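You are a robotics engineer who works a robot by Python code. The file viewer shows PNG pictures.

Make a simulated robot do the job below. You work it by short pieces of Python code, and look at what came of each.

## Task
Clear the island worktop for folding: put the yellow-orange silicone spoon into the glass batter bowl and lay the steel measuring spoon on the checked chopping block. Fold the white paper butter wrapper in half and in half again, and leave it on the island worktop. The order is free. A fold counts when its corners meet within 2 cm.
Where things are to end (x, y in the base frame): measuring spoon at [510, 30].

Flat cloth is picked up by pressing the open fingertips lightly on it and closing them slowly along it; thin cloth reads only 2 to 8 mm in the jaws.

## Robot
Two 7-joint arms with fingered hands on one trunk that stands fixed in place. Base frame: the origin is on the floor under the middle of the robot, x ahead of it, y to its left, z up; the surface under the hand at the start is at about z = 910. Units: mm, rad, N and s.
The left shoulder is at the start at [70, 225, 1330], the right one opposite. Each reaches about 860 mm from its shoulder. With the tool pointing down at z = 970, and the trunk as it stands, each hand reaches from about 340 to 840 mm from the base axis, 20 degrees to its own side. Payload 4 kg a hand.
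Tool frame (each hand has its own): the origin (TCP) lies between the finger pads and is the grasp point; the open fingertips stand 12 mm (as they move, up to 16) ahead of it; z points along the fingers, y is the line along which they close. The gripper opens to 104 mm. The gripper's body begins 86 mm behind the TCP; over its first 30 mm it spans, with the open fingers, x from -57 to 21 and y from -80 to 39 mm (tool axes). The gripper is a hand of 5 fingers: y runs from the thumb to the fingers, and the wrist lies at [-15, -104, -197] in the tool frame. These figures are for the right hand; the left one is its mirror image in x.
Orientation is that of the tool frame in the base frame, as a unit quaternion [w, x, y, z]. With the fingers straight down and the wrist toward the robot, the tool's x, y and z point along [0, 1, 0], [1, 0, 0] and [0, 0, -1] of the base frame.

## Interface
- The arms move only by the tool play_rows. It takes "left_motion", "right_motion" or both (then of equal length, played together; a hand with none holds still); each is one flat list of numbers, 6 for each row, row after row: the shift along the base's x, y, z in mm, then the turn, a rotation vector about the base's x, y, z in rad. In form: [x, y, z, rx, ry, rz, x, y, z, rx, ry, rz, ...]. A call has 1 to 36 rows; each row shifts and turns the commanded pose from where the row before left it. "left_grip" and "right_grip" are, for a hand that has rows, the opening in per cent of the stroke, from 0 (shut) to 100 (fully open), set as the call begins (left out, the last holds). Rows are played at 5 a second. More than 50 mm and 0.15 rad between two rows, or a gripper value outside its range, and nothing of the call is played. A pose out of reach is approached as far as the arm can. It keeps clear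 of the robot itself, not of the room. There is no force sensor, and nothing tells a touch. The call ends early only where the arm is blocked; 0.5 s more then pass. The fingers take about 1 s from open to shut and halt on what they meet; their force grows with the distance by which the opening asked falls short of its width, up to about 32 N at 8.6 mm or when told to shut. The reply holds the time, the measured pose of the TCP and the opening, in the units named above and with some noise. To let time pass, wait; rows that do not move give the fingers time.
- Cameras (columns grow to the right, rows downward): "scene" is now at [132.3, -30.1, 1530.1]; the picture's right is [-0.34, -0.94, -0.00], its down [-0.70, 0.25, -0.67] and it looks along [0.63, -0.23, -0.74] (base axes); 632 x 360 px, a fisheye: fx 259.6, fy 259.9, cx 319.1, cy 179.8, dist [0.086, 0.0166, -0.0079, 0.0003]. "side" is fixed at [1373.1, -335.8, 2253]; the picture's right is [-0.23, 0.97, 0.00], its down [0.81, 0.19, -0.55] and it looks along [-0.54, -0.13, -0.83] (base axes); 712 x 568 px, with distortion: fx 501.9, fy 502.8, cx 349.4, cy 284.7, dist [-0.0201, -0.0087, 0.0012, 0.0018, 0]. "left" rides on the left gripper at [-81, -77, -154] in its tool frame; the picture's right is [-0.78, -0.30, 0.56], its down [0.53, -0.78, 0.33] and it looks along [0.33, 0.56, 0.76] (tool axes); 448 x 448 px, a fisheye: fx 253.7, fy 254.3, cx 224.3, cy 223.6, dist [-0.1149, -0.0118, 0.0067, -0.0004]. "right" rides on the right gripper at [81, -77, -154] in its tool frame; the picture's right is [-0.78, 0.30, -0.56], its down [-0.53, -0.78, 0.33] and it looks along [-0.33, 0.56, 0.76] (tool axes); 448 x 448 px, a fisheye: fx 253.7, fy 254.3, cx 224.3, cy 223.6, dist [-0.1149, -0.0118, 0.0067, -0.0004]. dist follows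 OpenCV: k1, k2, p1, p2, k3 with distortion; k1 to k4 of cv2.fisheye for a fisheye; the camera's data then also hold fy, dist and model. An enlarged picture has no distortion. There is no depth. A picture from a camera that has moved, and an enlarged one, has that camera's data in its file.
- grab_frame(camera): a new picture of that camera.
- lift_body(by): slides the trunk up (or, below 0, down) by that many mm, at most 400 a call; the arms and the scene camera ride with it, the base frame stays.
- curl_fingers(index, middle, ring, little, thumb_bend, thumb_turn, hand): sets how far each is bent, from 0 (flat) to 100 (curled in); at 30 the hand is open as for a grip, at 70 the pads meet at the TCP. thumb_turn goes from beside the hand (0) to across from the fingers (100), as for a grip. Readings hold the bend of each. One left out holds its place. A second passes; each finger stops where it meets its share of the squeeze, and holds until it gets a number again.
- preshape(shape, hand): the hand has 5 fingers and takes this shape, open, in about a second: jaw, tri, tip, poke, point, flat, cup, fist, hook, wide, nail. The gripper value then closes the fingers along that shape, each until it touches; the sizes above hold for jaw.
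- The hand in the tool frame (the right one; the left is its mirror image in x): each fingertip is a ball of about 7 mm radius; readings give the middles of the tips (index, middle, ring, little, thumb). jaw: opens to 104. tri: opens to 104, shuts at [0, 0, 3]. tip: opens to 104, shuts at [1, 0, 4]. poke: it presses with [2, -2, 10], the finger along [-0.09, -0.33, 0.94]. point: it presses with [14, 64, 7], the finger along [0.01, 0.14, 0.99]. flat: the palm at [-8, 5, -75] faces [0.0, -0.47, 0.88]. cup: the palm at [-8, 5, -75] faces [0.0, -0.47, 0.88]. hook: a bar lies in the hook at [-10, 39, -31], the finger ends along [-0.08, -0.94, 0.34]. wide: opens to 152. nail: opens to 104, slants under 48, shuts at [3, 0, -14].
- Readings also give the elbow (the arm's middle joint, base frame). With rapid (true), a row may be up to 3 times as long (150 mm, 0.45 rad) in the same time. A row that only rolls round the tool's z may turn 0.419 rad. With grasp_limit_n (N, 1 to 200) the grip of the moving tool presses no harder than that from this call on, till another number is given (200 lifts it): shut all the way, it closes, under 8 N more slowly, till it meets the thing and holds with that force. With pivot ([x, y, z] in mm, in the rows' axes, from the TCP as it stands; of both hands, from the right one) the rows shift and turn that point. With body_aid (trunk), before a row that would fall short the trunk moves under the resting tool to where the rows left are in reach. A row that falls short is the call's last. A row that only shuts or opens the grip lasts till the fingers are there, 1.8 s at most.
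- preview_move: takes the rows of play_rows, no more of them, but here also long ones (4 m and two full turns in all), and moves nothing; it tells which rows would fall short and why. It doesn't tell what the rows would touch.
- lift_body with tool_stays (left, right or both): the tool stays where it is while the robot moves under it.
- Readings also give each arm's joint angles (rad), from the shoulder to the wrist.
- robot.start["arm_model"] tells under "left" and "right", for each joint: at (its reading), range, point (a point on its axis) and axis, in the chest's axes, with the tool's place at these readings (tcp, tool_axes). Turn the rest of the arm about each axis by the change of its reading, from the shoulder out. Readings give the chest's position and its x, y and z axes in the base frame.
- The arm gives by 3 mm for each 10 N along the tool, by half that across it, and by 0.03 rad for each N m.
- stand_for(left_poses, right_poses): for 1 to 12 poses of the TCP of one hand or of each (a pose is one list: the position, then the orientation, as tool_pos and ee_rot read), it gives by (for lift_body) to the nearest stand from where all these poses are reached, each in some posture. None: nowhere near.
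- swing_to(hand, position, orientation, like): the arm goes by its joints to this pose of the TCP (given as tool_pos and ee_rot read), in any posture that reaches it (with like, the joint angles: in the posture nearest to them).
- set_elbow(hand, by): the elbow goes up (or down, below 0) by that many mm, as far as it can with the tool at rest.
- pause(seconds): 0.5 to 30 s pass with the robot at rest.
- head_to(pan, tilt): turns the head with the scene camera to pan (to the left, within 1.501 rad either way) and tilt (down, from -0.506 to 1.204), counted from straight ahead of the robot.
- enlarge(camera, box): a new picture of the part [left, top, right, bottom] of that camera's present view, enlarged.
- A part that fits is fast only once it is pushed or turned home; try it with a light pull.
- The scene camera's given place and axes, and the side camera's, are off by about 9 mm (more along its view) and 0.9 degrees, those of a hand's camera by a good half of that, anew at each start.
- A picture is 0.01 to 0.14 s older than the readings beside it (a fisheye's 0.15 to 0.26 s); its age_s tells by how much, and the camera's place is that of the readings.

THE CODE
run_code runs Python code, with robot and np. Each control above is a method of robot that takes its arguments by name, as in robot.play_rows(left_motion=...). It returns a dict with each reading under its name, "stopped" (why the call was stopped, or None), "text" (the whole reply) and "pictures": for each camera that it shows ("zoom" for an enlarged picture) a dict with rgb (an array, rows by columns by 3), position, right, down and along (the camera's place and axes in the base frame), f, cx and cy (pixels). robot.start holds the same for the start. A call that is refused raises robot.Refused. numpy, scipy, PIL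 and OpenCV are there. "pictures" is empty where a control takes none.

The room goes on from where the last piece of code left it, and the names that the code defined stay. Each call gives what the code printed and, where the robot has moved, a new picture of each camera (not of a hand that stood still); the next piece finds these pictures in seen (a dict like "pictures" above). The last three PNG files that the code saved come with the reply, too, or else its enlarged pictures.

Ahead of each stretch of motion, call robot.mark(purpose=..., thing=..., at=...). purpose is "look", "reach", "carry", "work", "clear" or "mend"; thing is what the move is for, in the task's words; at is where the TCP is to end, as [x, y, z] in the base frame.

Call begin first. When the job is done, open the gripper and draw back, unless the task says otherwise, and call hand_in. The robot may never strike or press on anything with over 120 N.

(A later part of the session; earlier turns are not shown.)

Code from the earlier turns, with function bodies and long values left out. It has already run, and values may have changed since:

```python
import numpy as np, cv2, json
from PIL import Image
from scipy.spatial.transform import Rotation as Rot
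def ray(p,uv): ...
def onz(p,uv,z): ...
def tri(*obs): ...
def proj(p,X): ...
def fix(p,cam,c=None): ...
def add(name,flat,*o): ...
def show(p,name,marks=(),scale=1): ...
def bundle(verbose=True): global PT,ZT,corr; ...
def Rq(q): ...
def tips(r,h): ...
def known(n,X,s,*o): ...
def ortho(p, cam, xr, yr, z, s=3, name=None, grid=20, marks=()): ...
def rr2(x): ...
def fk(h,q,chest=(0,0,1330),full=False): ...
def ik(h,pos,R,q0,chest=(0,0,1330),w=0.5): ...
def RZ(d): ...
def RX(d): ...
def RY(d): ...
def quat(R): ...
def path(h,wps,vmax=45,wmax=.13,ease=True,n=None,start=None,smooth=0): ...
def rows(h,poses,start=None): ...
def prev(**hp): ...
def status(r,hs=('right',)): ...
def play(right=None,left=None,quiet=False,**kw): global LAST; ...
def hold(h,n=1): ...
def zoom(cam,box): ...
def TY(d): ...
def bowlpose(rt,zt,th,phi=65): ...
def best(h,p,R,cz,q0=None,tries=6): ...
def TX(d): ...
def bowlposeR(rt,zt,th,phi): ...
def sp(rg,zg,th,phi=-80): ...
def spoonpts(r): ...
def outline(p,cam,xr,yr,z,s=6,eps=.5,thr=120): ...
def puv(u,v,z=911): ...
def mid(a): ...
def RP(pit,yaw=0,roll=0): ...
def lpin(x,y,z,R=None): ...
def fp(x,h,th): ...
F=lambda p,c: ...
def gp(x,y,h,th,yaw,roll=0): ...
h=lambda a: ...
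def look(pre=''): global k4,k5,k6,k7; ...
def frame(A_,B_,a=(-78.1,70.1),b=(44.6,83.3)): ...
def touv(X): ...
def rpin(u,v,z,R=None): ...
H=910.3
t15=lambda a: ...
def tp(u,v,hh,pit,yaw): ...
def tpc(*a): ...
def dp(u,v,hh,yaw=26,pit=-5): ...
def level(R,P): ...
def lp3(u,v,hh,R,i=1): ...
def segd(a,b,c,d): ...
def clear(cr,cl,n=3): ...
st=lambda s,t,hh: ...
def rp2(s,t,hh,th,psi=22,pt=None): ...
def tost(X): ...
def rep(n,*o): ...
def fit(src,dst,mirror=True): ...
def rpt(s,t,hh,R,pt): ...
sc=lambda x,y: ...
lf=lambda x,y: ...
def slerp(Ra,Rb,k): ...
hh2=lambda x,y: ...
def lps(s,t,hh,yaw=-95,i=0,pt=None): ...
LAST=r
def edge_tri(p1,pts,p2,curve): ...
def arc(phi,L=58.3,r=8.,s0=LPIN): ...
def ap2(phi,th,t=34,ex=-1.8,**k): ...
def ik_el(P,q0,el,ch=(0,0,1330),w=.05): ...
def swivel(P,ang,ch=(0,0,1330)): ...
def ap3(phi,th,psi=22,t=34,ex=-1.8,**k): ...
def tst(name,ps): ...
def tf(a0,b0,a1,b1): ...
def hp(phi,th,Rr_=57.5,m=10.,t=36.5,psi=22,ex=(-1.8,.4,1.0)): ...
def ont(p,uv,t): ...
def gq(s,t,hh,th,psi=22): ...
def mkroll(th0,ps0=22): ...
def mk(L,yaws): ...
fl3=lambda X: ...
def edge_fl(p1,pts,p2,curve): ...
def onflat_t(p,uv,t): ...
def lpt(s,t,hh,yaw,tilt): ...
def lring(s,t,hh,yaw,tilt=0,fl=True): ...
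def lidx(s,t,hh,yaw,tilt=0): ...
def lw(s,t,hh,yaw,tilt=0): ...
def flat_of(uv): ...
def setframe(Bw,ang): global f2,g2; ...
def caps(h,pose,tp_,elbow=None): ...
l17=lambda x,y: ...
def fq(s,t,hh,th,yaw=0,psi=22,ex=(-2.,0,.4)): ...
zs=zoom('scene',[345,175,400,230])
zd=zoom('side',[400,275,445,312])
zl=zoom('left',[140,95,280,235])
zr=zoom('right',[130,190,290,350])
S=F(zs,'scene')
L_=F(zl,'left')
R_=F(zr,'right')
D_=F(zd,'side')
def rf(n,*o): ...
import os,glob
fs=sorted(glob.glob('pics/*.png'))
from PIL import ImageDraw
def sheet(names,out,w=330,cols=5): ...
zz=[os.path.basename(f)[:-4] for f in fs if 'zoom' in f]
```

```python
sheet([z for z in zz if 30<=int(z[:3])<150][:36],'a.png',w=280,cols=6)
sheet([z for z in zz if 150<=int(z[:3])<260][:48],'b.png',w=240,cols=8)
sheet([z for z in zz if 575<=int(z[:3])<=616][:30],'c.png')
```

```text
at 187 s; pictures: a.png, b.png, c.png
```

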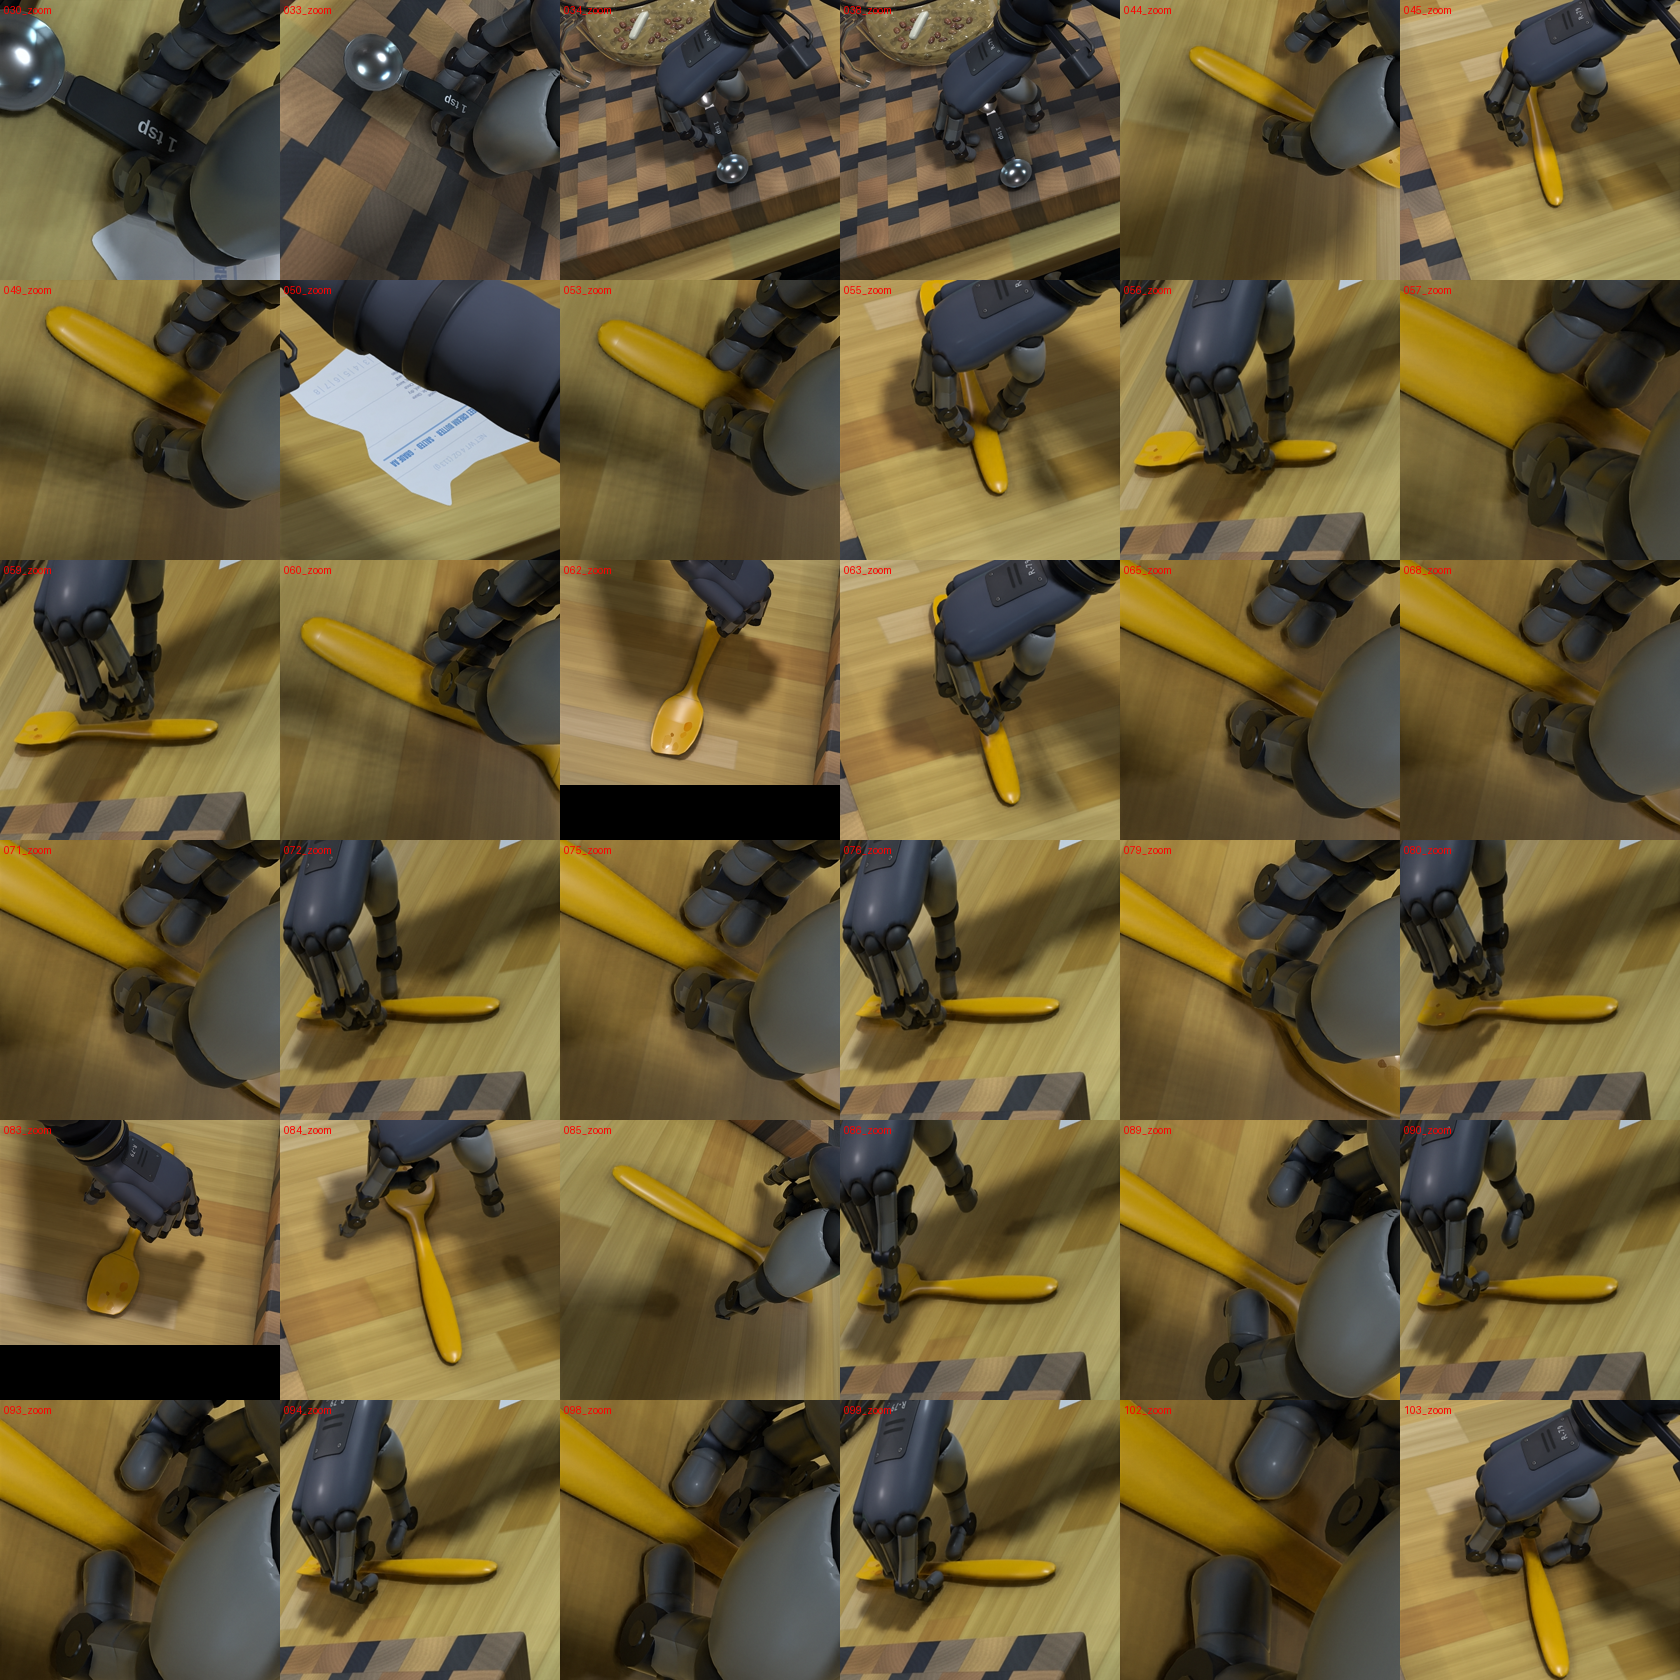

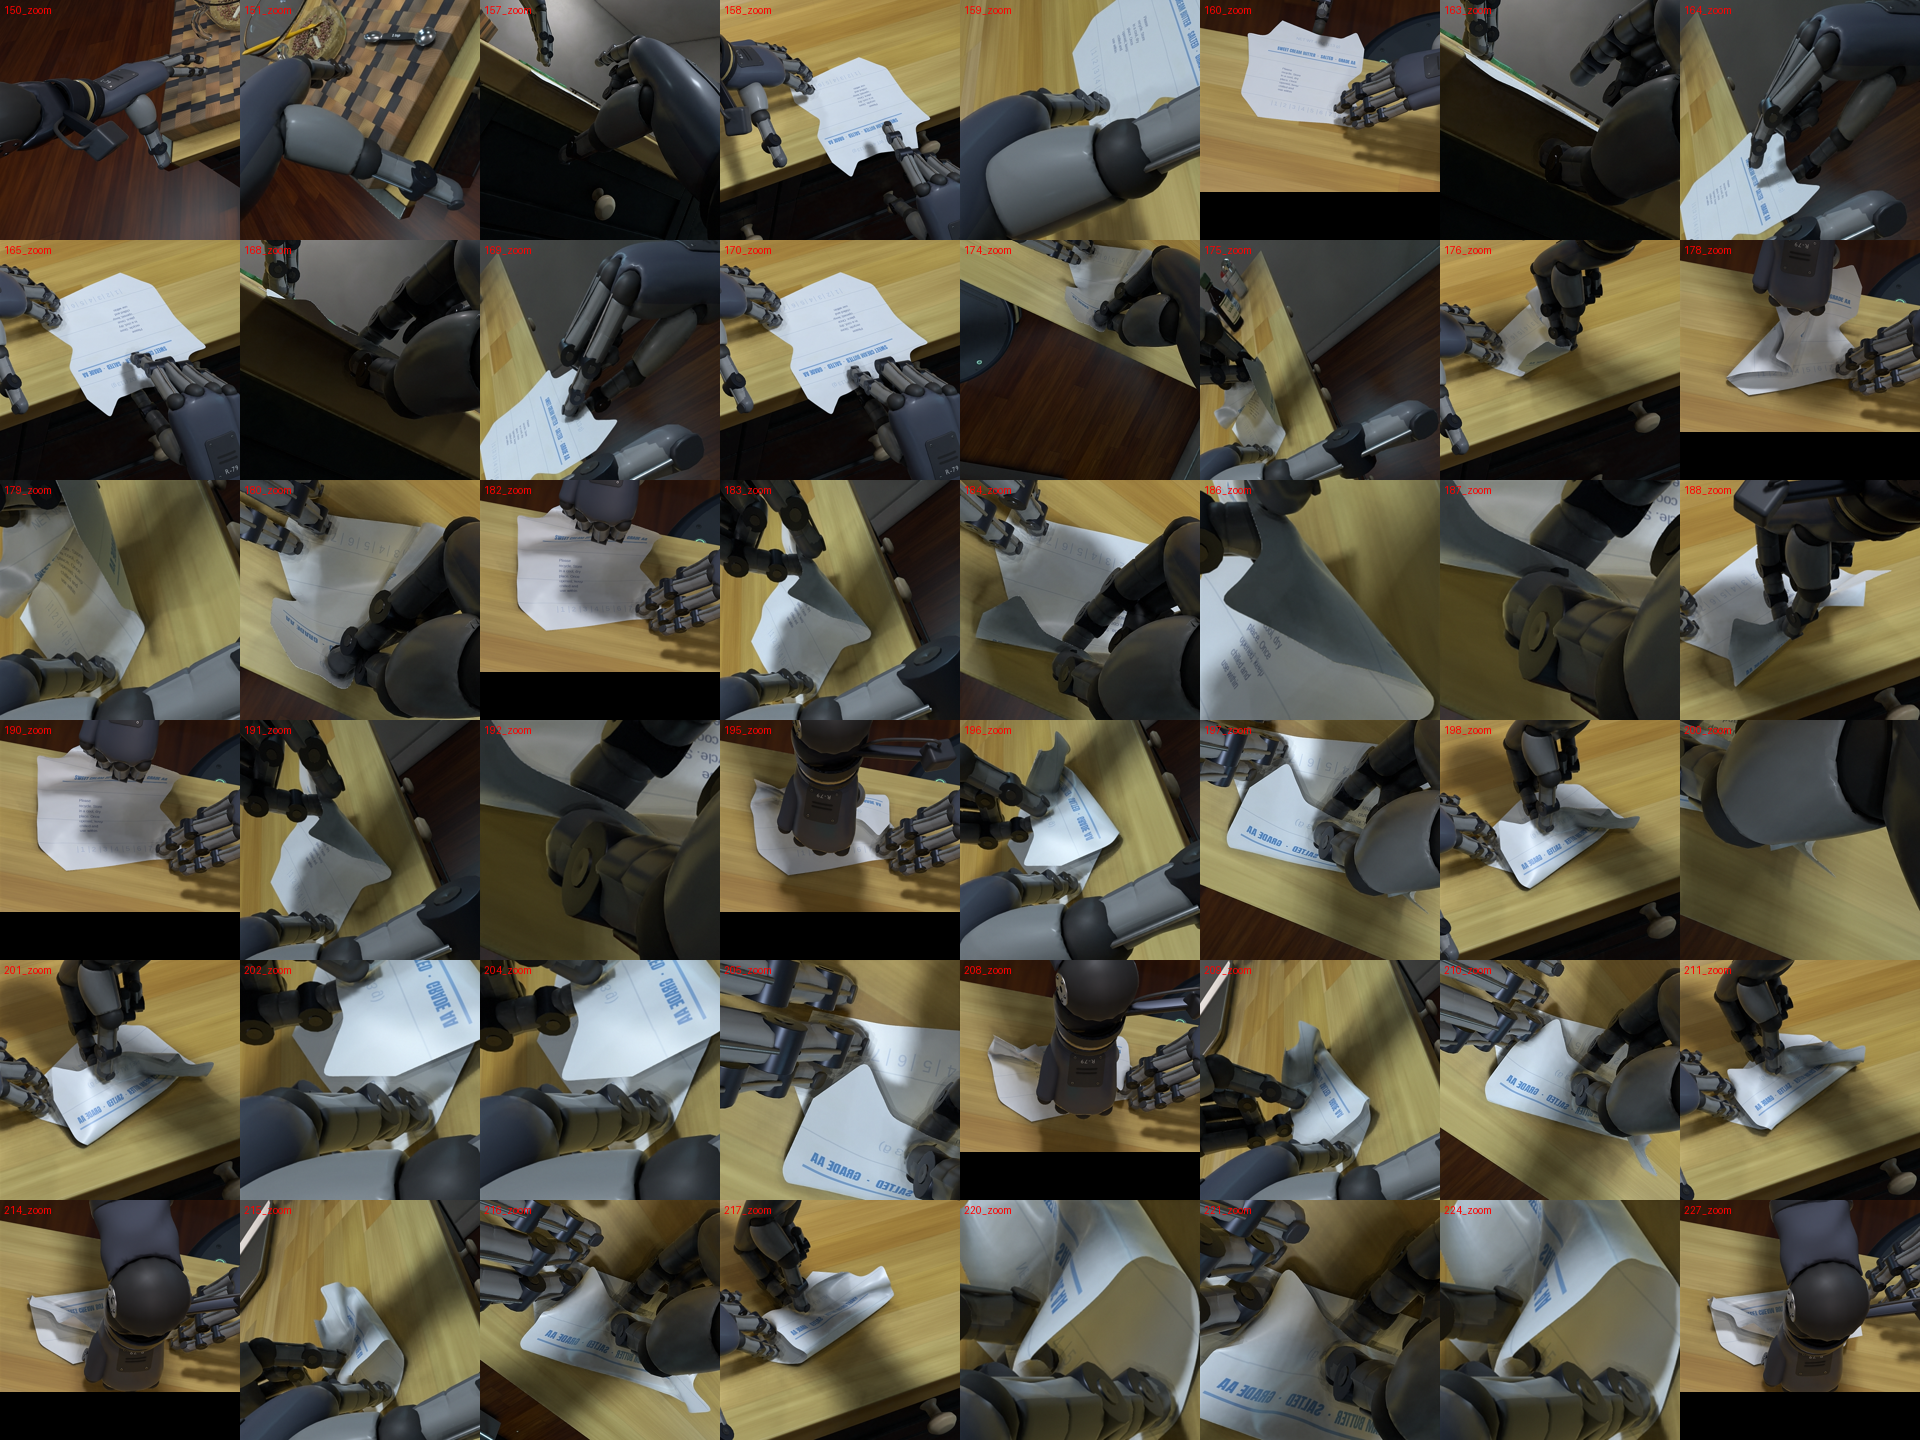

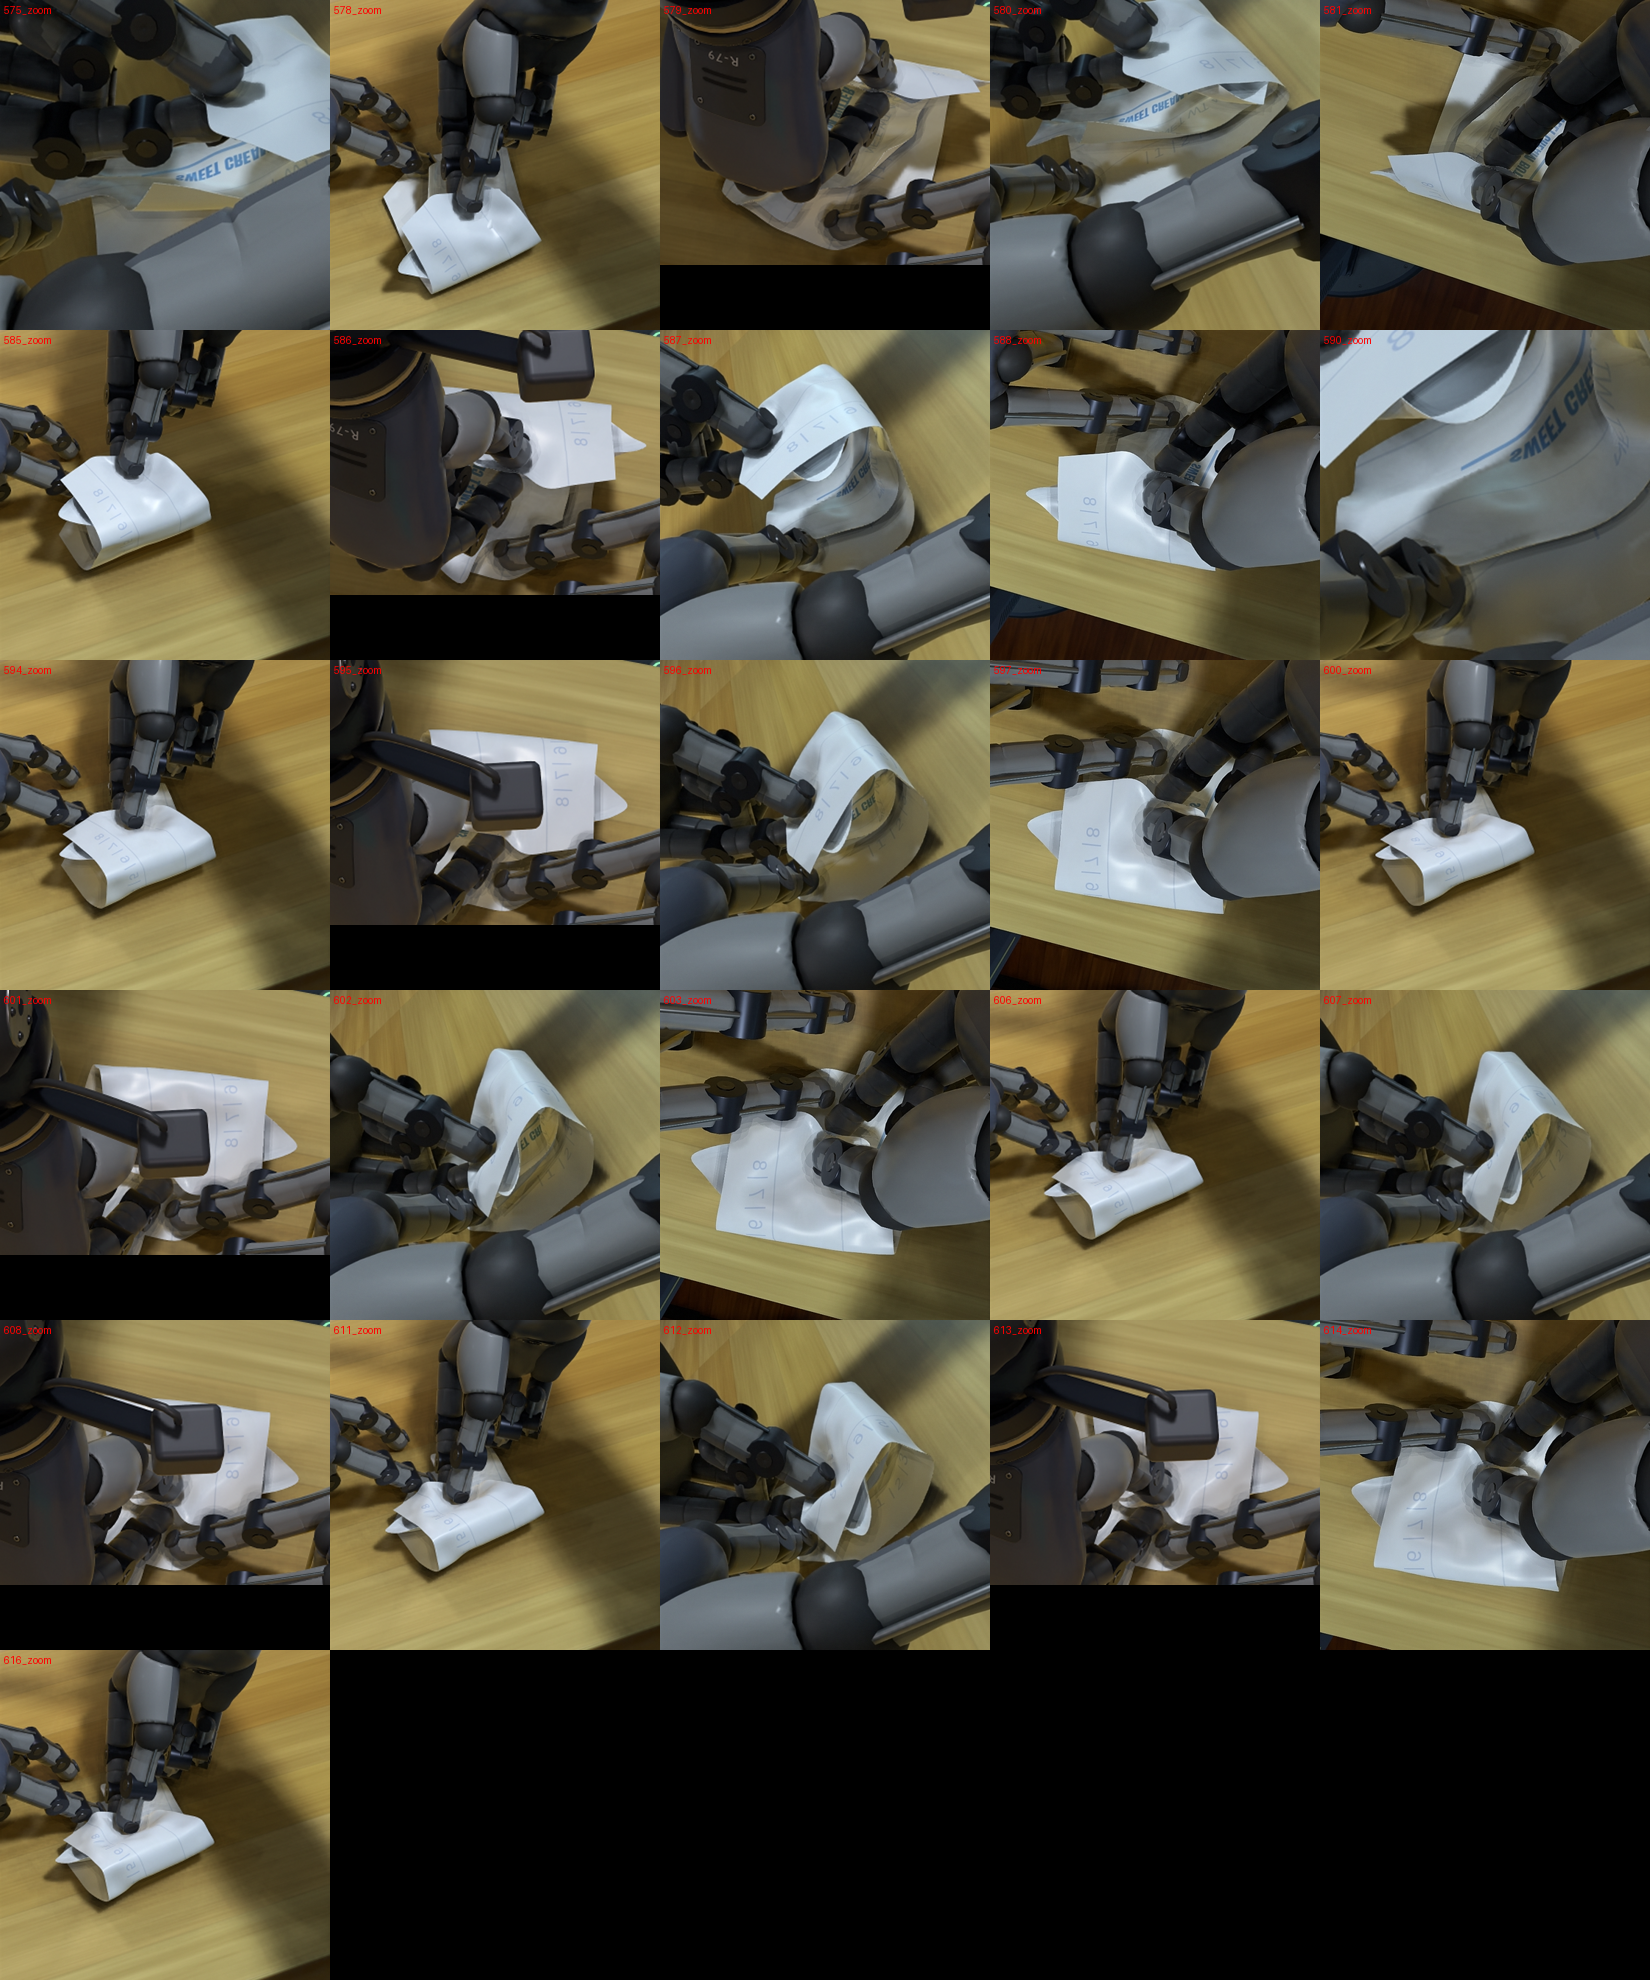

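```python
LT5=np.array([[-8.8,79.9,-8.1],[11,92,-7.9],[30.3,82,-10.2],[44,49.5,-15.3],[-107.8,-43,-87.8]])
def ltips(pose,T=LT5): return np.array([fl3(pose[0]+pose[1].apply(t)) for t in T])
for yaw in(-48,-52,-56):
    print(yaw); print(np.round(ltips(lring(27,36,45,yaw)),1))
Rr_=Rot.from_quat(np.roll(LAST['right_ee_rot'],-1))
cr=caps('right',(np.array(LAST['right_tool_pos']),Rr_),LAST['right_fingertips'],LAST['right_elbow'])
for n,a,b,r in cr: print(n,np.round(fl3(a)),np.round(fl3(b)),r)
W1=[lidx(75.5,53,9,-88),lidx(80,61,19,-88),lidx(81,74,33,-87),lidx(76,88,48,-85),lidx(60,93,58,-78)]
W2=[lidx(40,86,60,-72),lidx(20,68,60,-64),lidx(4,42,59,-56),lring(27,36,52,-52),lring(27,36,42,-52)]
W3=[lring(24.5,36,32,-52),lring(22.5,36,22,-52),lring(21.5,36,12,-52),lring(21.5,36,5,-52)]
for w in W1+W2+W3: print(np.round(ltips(w)[:4].ravel()),clear(cr,caps('left',w,LT5)))
P1=path('left',W1,vmax=18,wmax=.08); P2=path('left',W2,vmax=20,wmax=.09,start=P1[-1]); P3=path('left',W3,vmax=6,start=P2[-1])
print(len(P1),len(P2),len(P3)); print(robot.preview_move(left_motion=rows('left',P1+P2+P3))['text'][:300])
```

```text
-48
[[  -5.3   13.8   45.3]
 [  17.7   16.2   45.4]
 [  27.    36.    45. ]
 [  18.1   70.5   44.7]
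 [-160.7   62.6  114.2]]
-52
[[  -6.8   16.1   45.3]
 [  16.4   16.9   45.4]
 [  27.    36.    45. ]
 [  20.5   71.    44.7]
 [-158.4   75.6  114.2]]
-56
[[  -8.1   18.6   45.3]
 [  15.1   17.7   45.4]
 [  27.    36.    45. ]
 [  23.    71.4   44.7]
 [-155.1   88.4  114.2]]
f0 [121.   4.  47.] [98. 19. 17.] 9.5
f0t [98. 19. 17.] [63. 35.  8.] 8
f1 [114. -13.  42.] [98.  1. 21.] 9.5
f1t [98.  1. 21.] [82.  1. 47.] 8
f2 [103. -29.  40.] [ 87. -14.  22.] 9.5
f2t [ 87. -14.  22.] [ 78. -17.  49.] 8
f3 [ 92. -47.  45.] [ 83. -30.  24.] 9.5
f3t [ 83. -30.  24.] [ 75. -29.  50.] 8
th [105.  -6. 109.] [70. 17. 74.] 17
tht [70. 17. 74.] [53. 35. 19.] 9
palm [117.  -6.  56.] [101. -66. 211.] 22
palm2 [ 95. -43.  58.] [101. -66. 211.] 22
cam [140.  33. 188.] [143.  32. 204.] 20
stalk [143.  32. 204.] [109. -39. 166.] 8
arm [101. -66. 211.] [-202.  -36.  209.] 38
[ 76.  53.   9.  95.  40.   9. 114.  49.   9. 130.  81.   8.] [(2, 'f0t', 'f1t'), (5, 'f0', 'f1t'), (5, 'f0t', 'f0t')]
[ 80.  61.  19.  99.  48.  19. 119.  57.  19. 134.  89.  18.] [(11, 'f0t', 'f1t'), (12, 'f0', 'f1t'), (16, 'f0t', 'f0t')]
[ 81.  74.  33. 100.  61.  33. 120.  71.  33. 135. 103.  32.] [(28, 'f0', 'f1t'), (28, 'f0t', 'f1t'), (32, 'tht', 'f0t')]
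[ 76.  88.  48.  96.  76.  48. 115.  86.  48. 129. 119.  48.] [(44, 'tht', 'f1t'), (45, 'th', 'f1t'), (45, 'tht', 'f0t')]
[ 60.  93.  58.  81.  84.  58.  99.  96.  58. 109. 130.  58.] [(45, 'th', 'f1t'), (45, 'tht', 'f1t'), (50, 'tht', 'f0t')]
[ 40.  86.  60.  62.  79.  60.  79.  93.  60.  84. 128.  60.] [(38, 'tht', 'f1t'), (39, 'th', 'f1t'), (47, 'tht', 'f0t')]
[ 20.  68.  60.  43.  64.  60.  57.  80.  60.  58. 116.  60.] [(27, 'tht', 'f1t'), (31, 'th', 'f1t'), (39, 'tht', 'f2t')]
[ 4. 42. 59. 27. 41. 59. 39. 59. 59. 35. 95. 58.] [(23, 'tht', 'f1t'), (25, 'tht', 'f2t'), (27, 'th', 'f1t')]
[-7. 16. 52. 16. 17. 52. 27. 36. 52. 20. 71. 52.] [(19, 'tht', 'f2t'), (27, 'th', 'f2t'), (29, 'tht', 'f1t')]
[-7. 16. 42. 16. 17. 42. 27. 36. 42. 20. 71. 42.] [(15, 'tht', 'f2t'), (27, 'tht', 'f1t'), (32, 'th', 'f2t')]
[-9. 16. 32. 14. 17. 32. 24. 36. 32. 18. 71. 32.] [(14, 'tht', 'f2t'), (28, 'tht', 'f1t'), (30, 'f0t', 'f2t')]
[-11.  16.  22.  12.  17.  22.  22.  36.  22.  16.  71.  22.] [(14, 'tht', 'f2t'), (27, 'f0t', 'f2t'), (28, 'tht', 'f1t')]
[-12.  16.  12.  11.  17.  12.  22.  36.  12.  15.  71.  12.] [(16, 'tht', 'f2t'), (26, 'f0t', 'f2t'), (30, 'tht', 'f1t')]
[-12.  16.   5.  11.  17.   5.  22.  36.   5.  15.  71.   5.] [(18, 'tht', 'f2t'), (26, 'f0t', 'f2t'), (31, 'tht', 'f1t')]
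7 9 8
every row is in reach
left fingertips at the last pose, as now bent (base frame): [[444.0, -332.0, 917.0], [400.0, -243.0, 943.0], [474.0, -309.0, 913.0], [468.0, -277.0, 918.0], [286.0, -284.0, 984.0]]
at 187 s; pictures: scene, side
```

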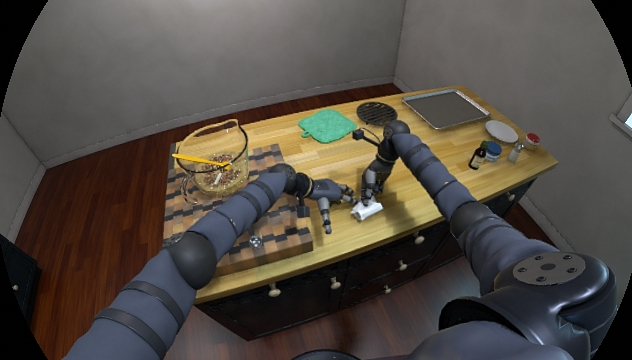

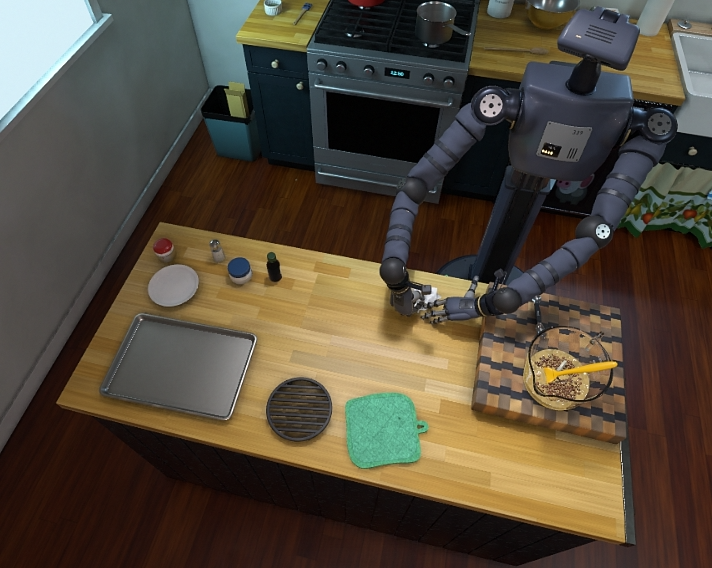

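```python
robot.mark(purpose='work',thing='white paper butter wrapper',at=[float(v) for v in W2[-1][0]])
play(left=P1)
r=robot.curl_fingers(hand='left',middle=10,little=38)
P2=path('left',[lidx(40,86,60,-72),lidx(20,68,60,-64),lidx(4,42,59,-56),lring(27,36,53,-52),lring(27,36,46,-52)],vmax=20,wmax=.09)
r=play(left=P2+[P2[-1]])
print(r['left_bend'],r['left_fingertips'])
def ltr(r):
    R=Rot.from_quat(np.roll(r['left_ee_rot'],-1)); return np.array([fl3(np.array(r['left_tool_pos'])+R.apply(t)) for t in r['left_fingertips']])
print(np.round(ltr(r),1))
zs=zoom('scene',[345,175,400,230]); zl=zoom('left',[120,95,260,235]); zr=zoom('right',[130,190,290,350])
```

```text
t 189.9 stopped None chest [-1.3, 1.4, 1327.5]
left [499.6, -170.1, 948.4] err [ 0.5  0.4 -0.6] rot [ 0.3  0.2 -0.3] w 162.4 bend [13.0, 95.0, 14.0, 33.0, 5.0, 3.0]
   q [1.159, 0.094, -1.607, 1.243, 1.497, -0.628, -0.318] elbow [371.9, 237.3, 1195.6]
   tips [[-8.6, 81.8, -9.7], [10.3, -11.2, -50.8], [30.1, 80.4, -9.2], [44.0, 54.2, -18.0], [-107.8, -43.0, -87.8]]
t 193.4 stopped None chest [-0.5, 0.1, 1330.5]
left [405.7, -264.3, 935.8] err [ 0.1  0.1 -1.4] rot [ 0.   0.2 -0.1] w 162.4 bend [13.0, 11.0, 14.0, 38.0, 5.0, 3.0]
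   q [0.948, -0.124, -1.602, 1.428, 0.436, -0.913, 0.876] elbow [332.4, 161.4, 1140.3]
   tips [[-8.6, 81.8, -9.7], [11.2, 90.1, -7.1], [30.1, 80.4, -9.2], [42.9, 49.1, -14.5], [-107.8, -43.0, -87.8]]
[13.0, 11.0, 14.0, 38.0, 5.0, 3.0] [[-8.6, 81.8, -9.7], [11.2, 90.1, -7.1], [30.1, 80.4, -9.2], [42.9, 49.1, -14.5], [-107.8, -43.0, -87.8]]
[[  -5.7   14.8   46.5]
 [  15.5   18.4   43.6]
 [  26.    37.    43.1]
 [  19.5   70.5   43.3]
 [-158.    75.8  114.3]]
at 193 s; pictures: scene, left, side, 629_zoom.png, 630_zoom.png, 631_zoom.png
```

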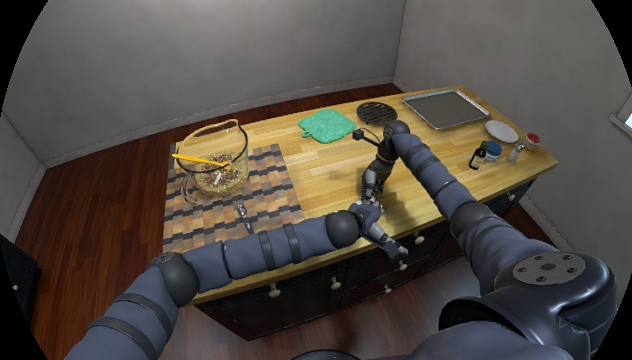

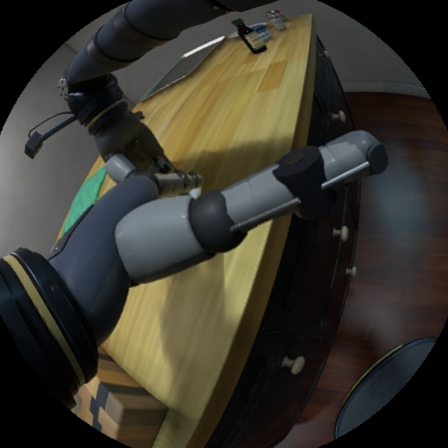

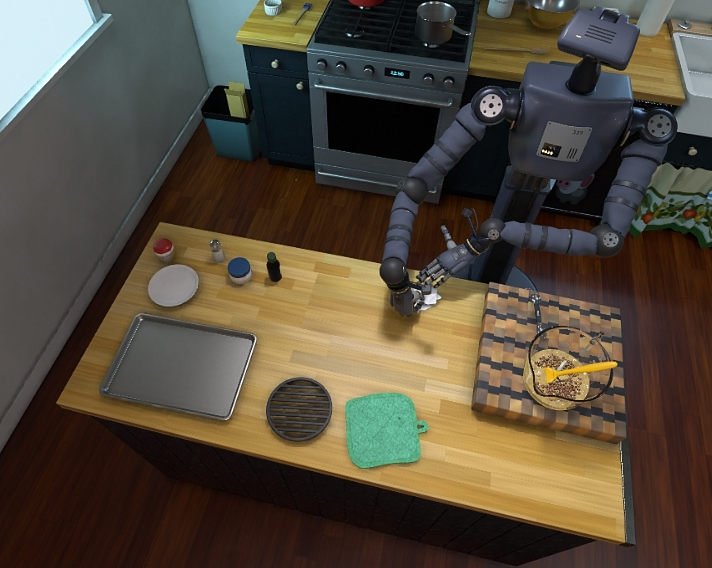

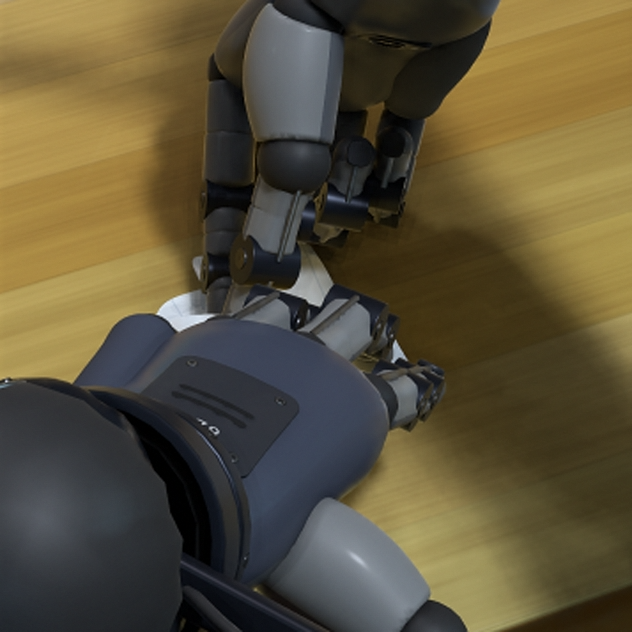

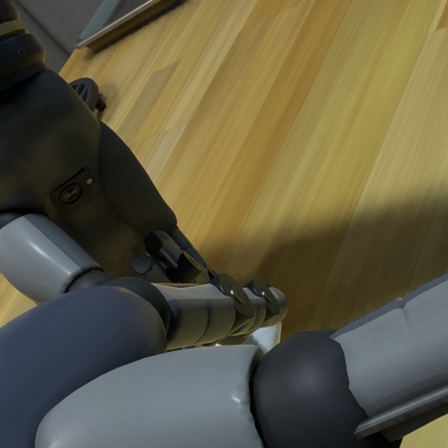

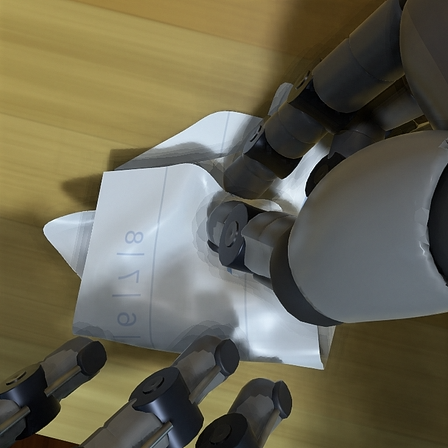

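```python
P=path('left',[lring(26.5,36,42,-52),lring(23.5,36,34,-52),lring(21.5,36,25,-52)],vmax=6)
r=play(left=P+[P[-1]],right=hold('right',1)); print(np.round(ltr(r),1))
zd=zoom('side',[400,275,445,312]); zl=zoom('left',[160,160,240,240]); zr=zoom('right',[130,190,290,350])
```

```text
t 194.7 stopped None chest [-0.5, -0.0, 1330.5]
right [514.1, -308.2, 924.9] err [2.  0.1 2.5] rot [-0.1 -0.3  0. ] w 0.7 bend [70.0, 95.0, 96.0, 97.0, 70.0, 100.0]
   q [0.649, 0.593, -0.394, 1.112, 1.03, -1.712, 0.471] elbow [254.0, -402.7, 1115.6]
   tips [[1.1, 6.3, 4.0], [-8.1, -5.1, -48.9], [-25.4, -7.2, -57.2], [-36.8, -7.8, -62.9], [-1.0, -8.7, 2.9]]
left [399.8, -264.3, 915.8] err [-0.4  0.5 -0.4] rot [-0.2  0.2 -0.2] w 162.4 bend [13.0, 10.0, 14.0, 38.0, 5.0, 3.0]
   q [0.906, -0.127, -1.62, 1.395, 0.391, -0.88, 0.885] elbow [324.6, 163.1, 1129.2]
   tips [[-8.6, 81.8, -9.7], [10.8, 91.7, -8.0], [29.8, 81.6, -10.0], [42.9, 49.1, -14.5], [-107.8, -43.0, -87.8]]
[[ -11.6   15.3   26.8]
 [  10.    17.4   25.1]
 [  20.4   36.3   24.3]
 [  13.6   71.    23.4]
 [-163.9   76.9   94.2]]
at 195 s; pictures: scene, left, side, 634_zoom.png, 635_zoom.png, 636_zoom.png
```

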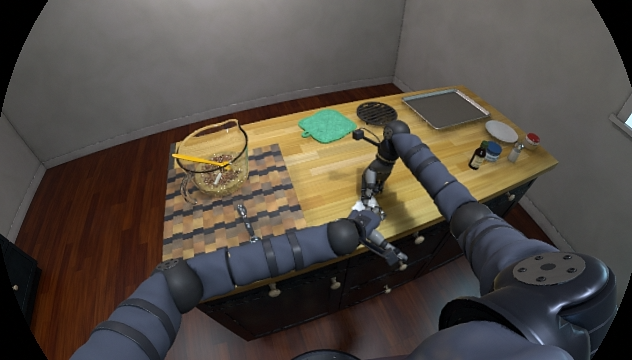

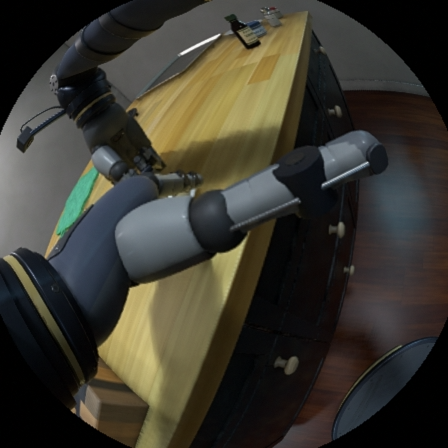

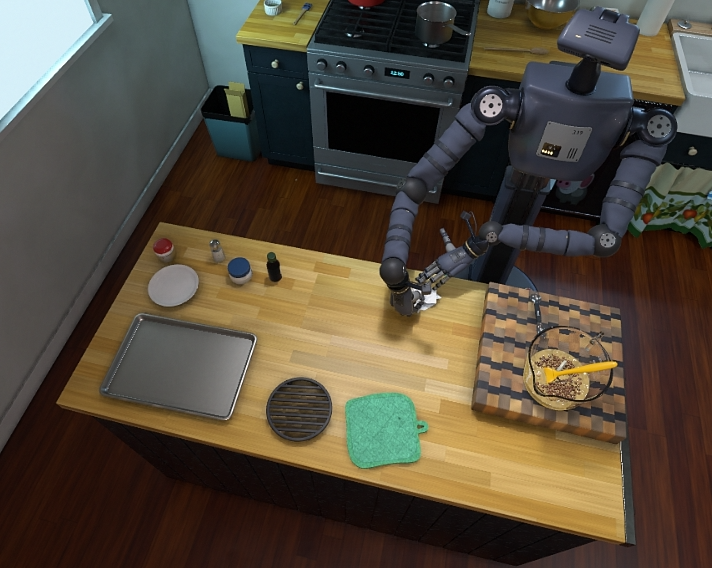

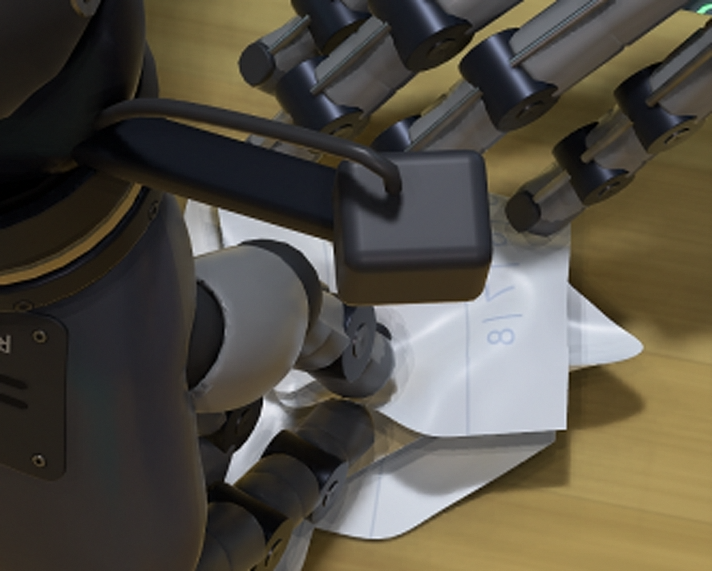

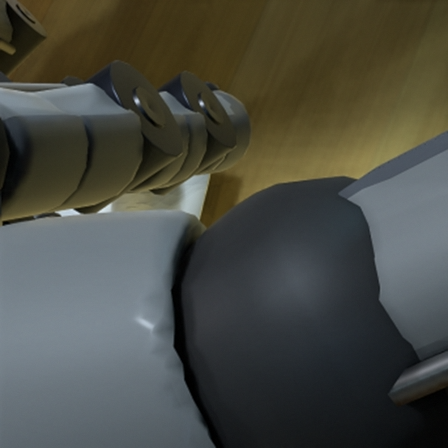

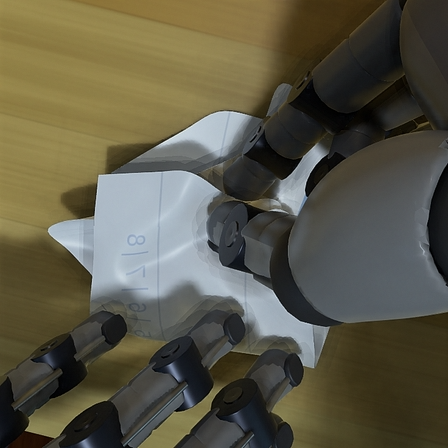

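```python
R_=F(zr,'right'); D_=F(zd,'side')
rf('A',(D_,(566,430)),(R_,(98,174)))
rf('tip',(D_,(643,348)),(R_,(47,230)))
rf('round',(D_,(383,539)),(R_,(225,111)))
for uv in [(556,432),(556,440)]: print('B',fl3(onz(D_,uv,H+.5)))
z1=zoom('side',[425,280,445,308]); z2=zoom('right',[145,275,200,330]); z3=zoom('scene',[345,190,390,235])
```

```text
A flat [62.9 78.8 17.7] world [77.9 82.7 17.7] [0.2 0.2]
tip flat [41.1 93.3 17.6] world [54.9 95.3 17.6] [0.2 0.2]
round flat [85.1 44.8  3.5] world [102.8  50.6   3.5] [0.5 0.5]
B [52.6 78.9  0.5]
B [54.5 78.9  0.5]
at 195 s; pictures: 638_zoom.png, 639_zoom.png, 640_zoom.png
```

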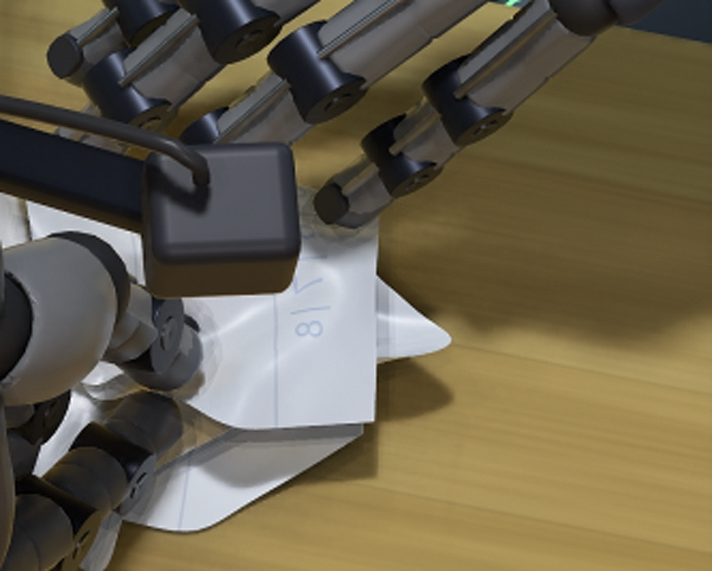

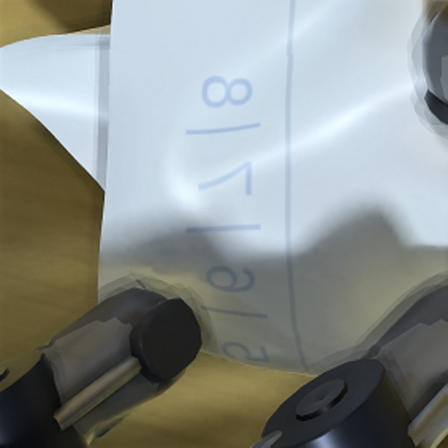

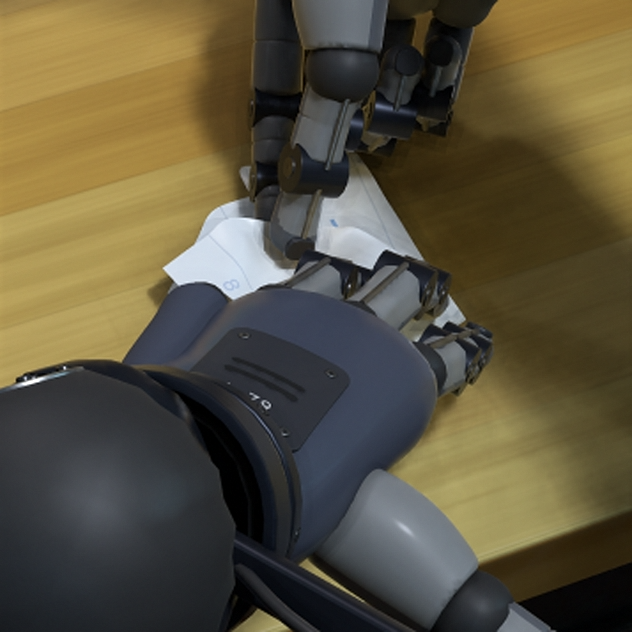

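```python
r=robot.curl_fingers(hand='right',thumb_bend=63)
print(r['right_bend'],r['right_fingertips'],r['right_tool_pos'])
P=[lring(20.3,36,23.8,-50.8),lring(18.7,36,21.5,-49.3),lring(16.7,36,17.8,-47.4),lring(15.6,36,13.8,-46.3),lring(15.3,36,11,-46)]
r=play(left=P+[P[-1]],right=hold('right',1)); print(np.round(ltr(r),1))
zd=zoom('side',[410,277,450,309]); zs=zoom('scene',[345,190,390,235]); zr=zoom('right',[130,190,290,350])
```

```text
[70.0, 95.0, 96.0, 97.0, 64.0, 100.0] [[1.1, 6.3, 4.0], [-8.6, -4.1, -49.6], [-25.4, -7.2, -57.2], [-36.0, -8.1, -63.3], [0.0, -16.0, 2.7]] [514.2, -308.1, 924.8]
t 197.3 stopped None chest [-0.3, 0.2, 1330.5]
right [514.6, -307.4, 924.1] err [2.5 0.9 1.7] rot [-0.  -0.2  0.2] w 7.3 bend [70.0, 95.0, 96.0, 97.0, 63.0, 100.0]
   q [0.649, 0.592, -0.394, 1.108, 1.03, -1.71, 0.468] elbow [254.0, -402.7, 1115.6]
   tips [[2.1, 5.3, 3.5], [-8.6, -4.1, -49.6], [-25.4, -7.2, -57.2], [-36.0, -8.1, -63.3], [-1.4, -18.0, 3.1]]
left [391.6, -273.7, 903.8] err [ 1.8 -0.4  1.6] rot [ 0.  -0.3  0.1] w 162.4 bend [13.0, 10.0, 13.0, 38.0, 5.0, 3.0]
   q [0.846, -0.178, -1.63, 1.363, 0.251, -0.956, 1.023] elbow [308.7, 148.0, 1116.0]
   tips [[-8.6, 81.8, -9.7], [11.3, 92.9, -8.0], [30.2, 82.8, -11.6], [42.9, 49.1, -14.5], [-107.8, -43.0, -87.8]]
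[[ -13.3   11.2   14.9]
 [   9.2   15.    13.5]
 [  17.3   35.1   14.5]
 [   5.7   69.2   11.9]
 [-172.    55.3   81.1]]
at 197 s; pictures: scene, right, left, side, 643_zoom.png, 644_zoom.png, 645_zoom.png
```

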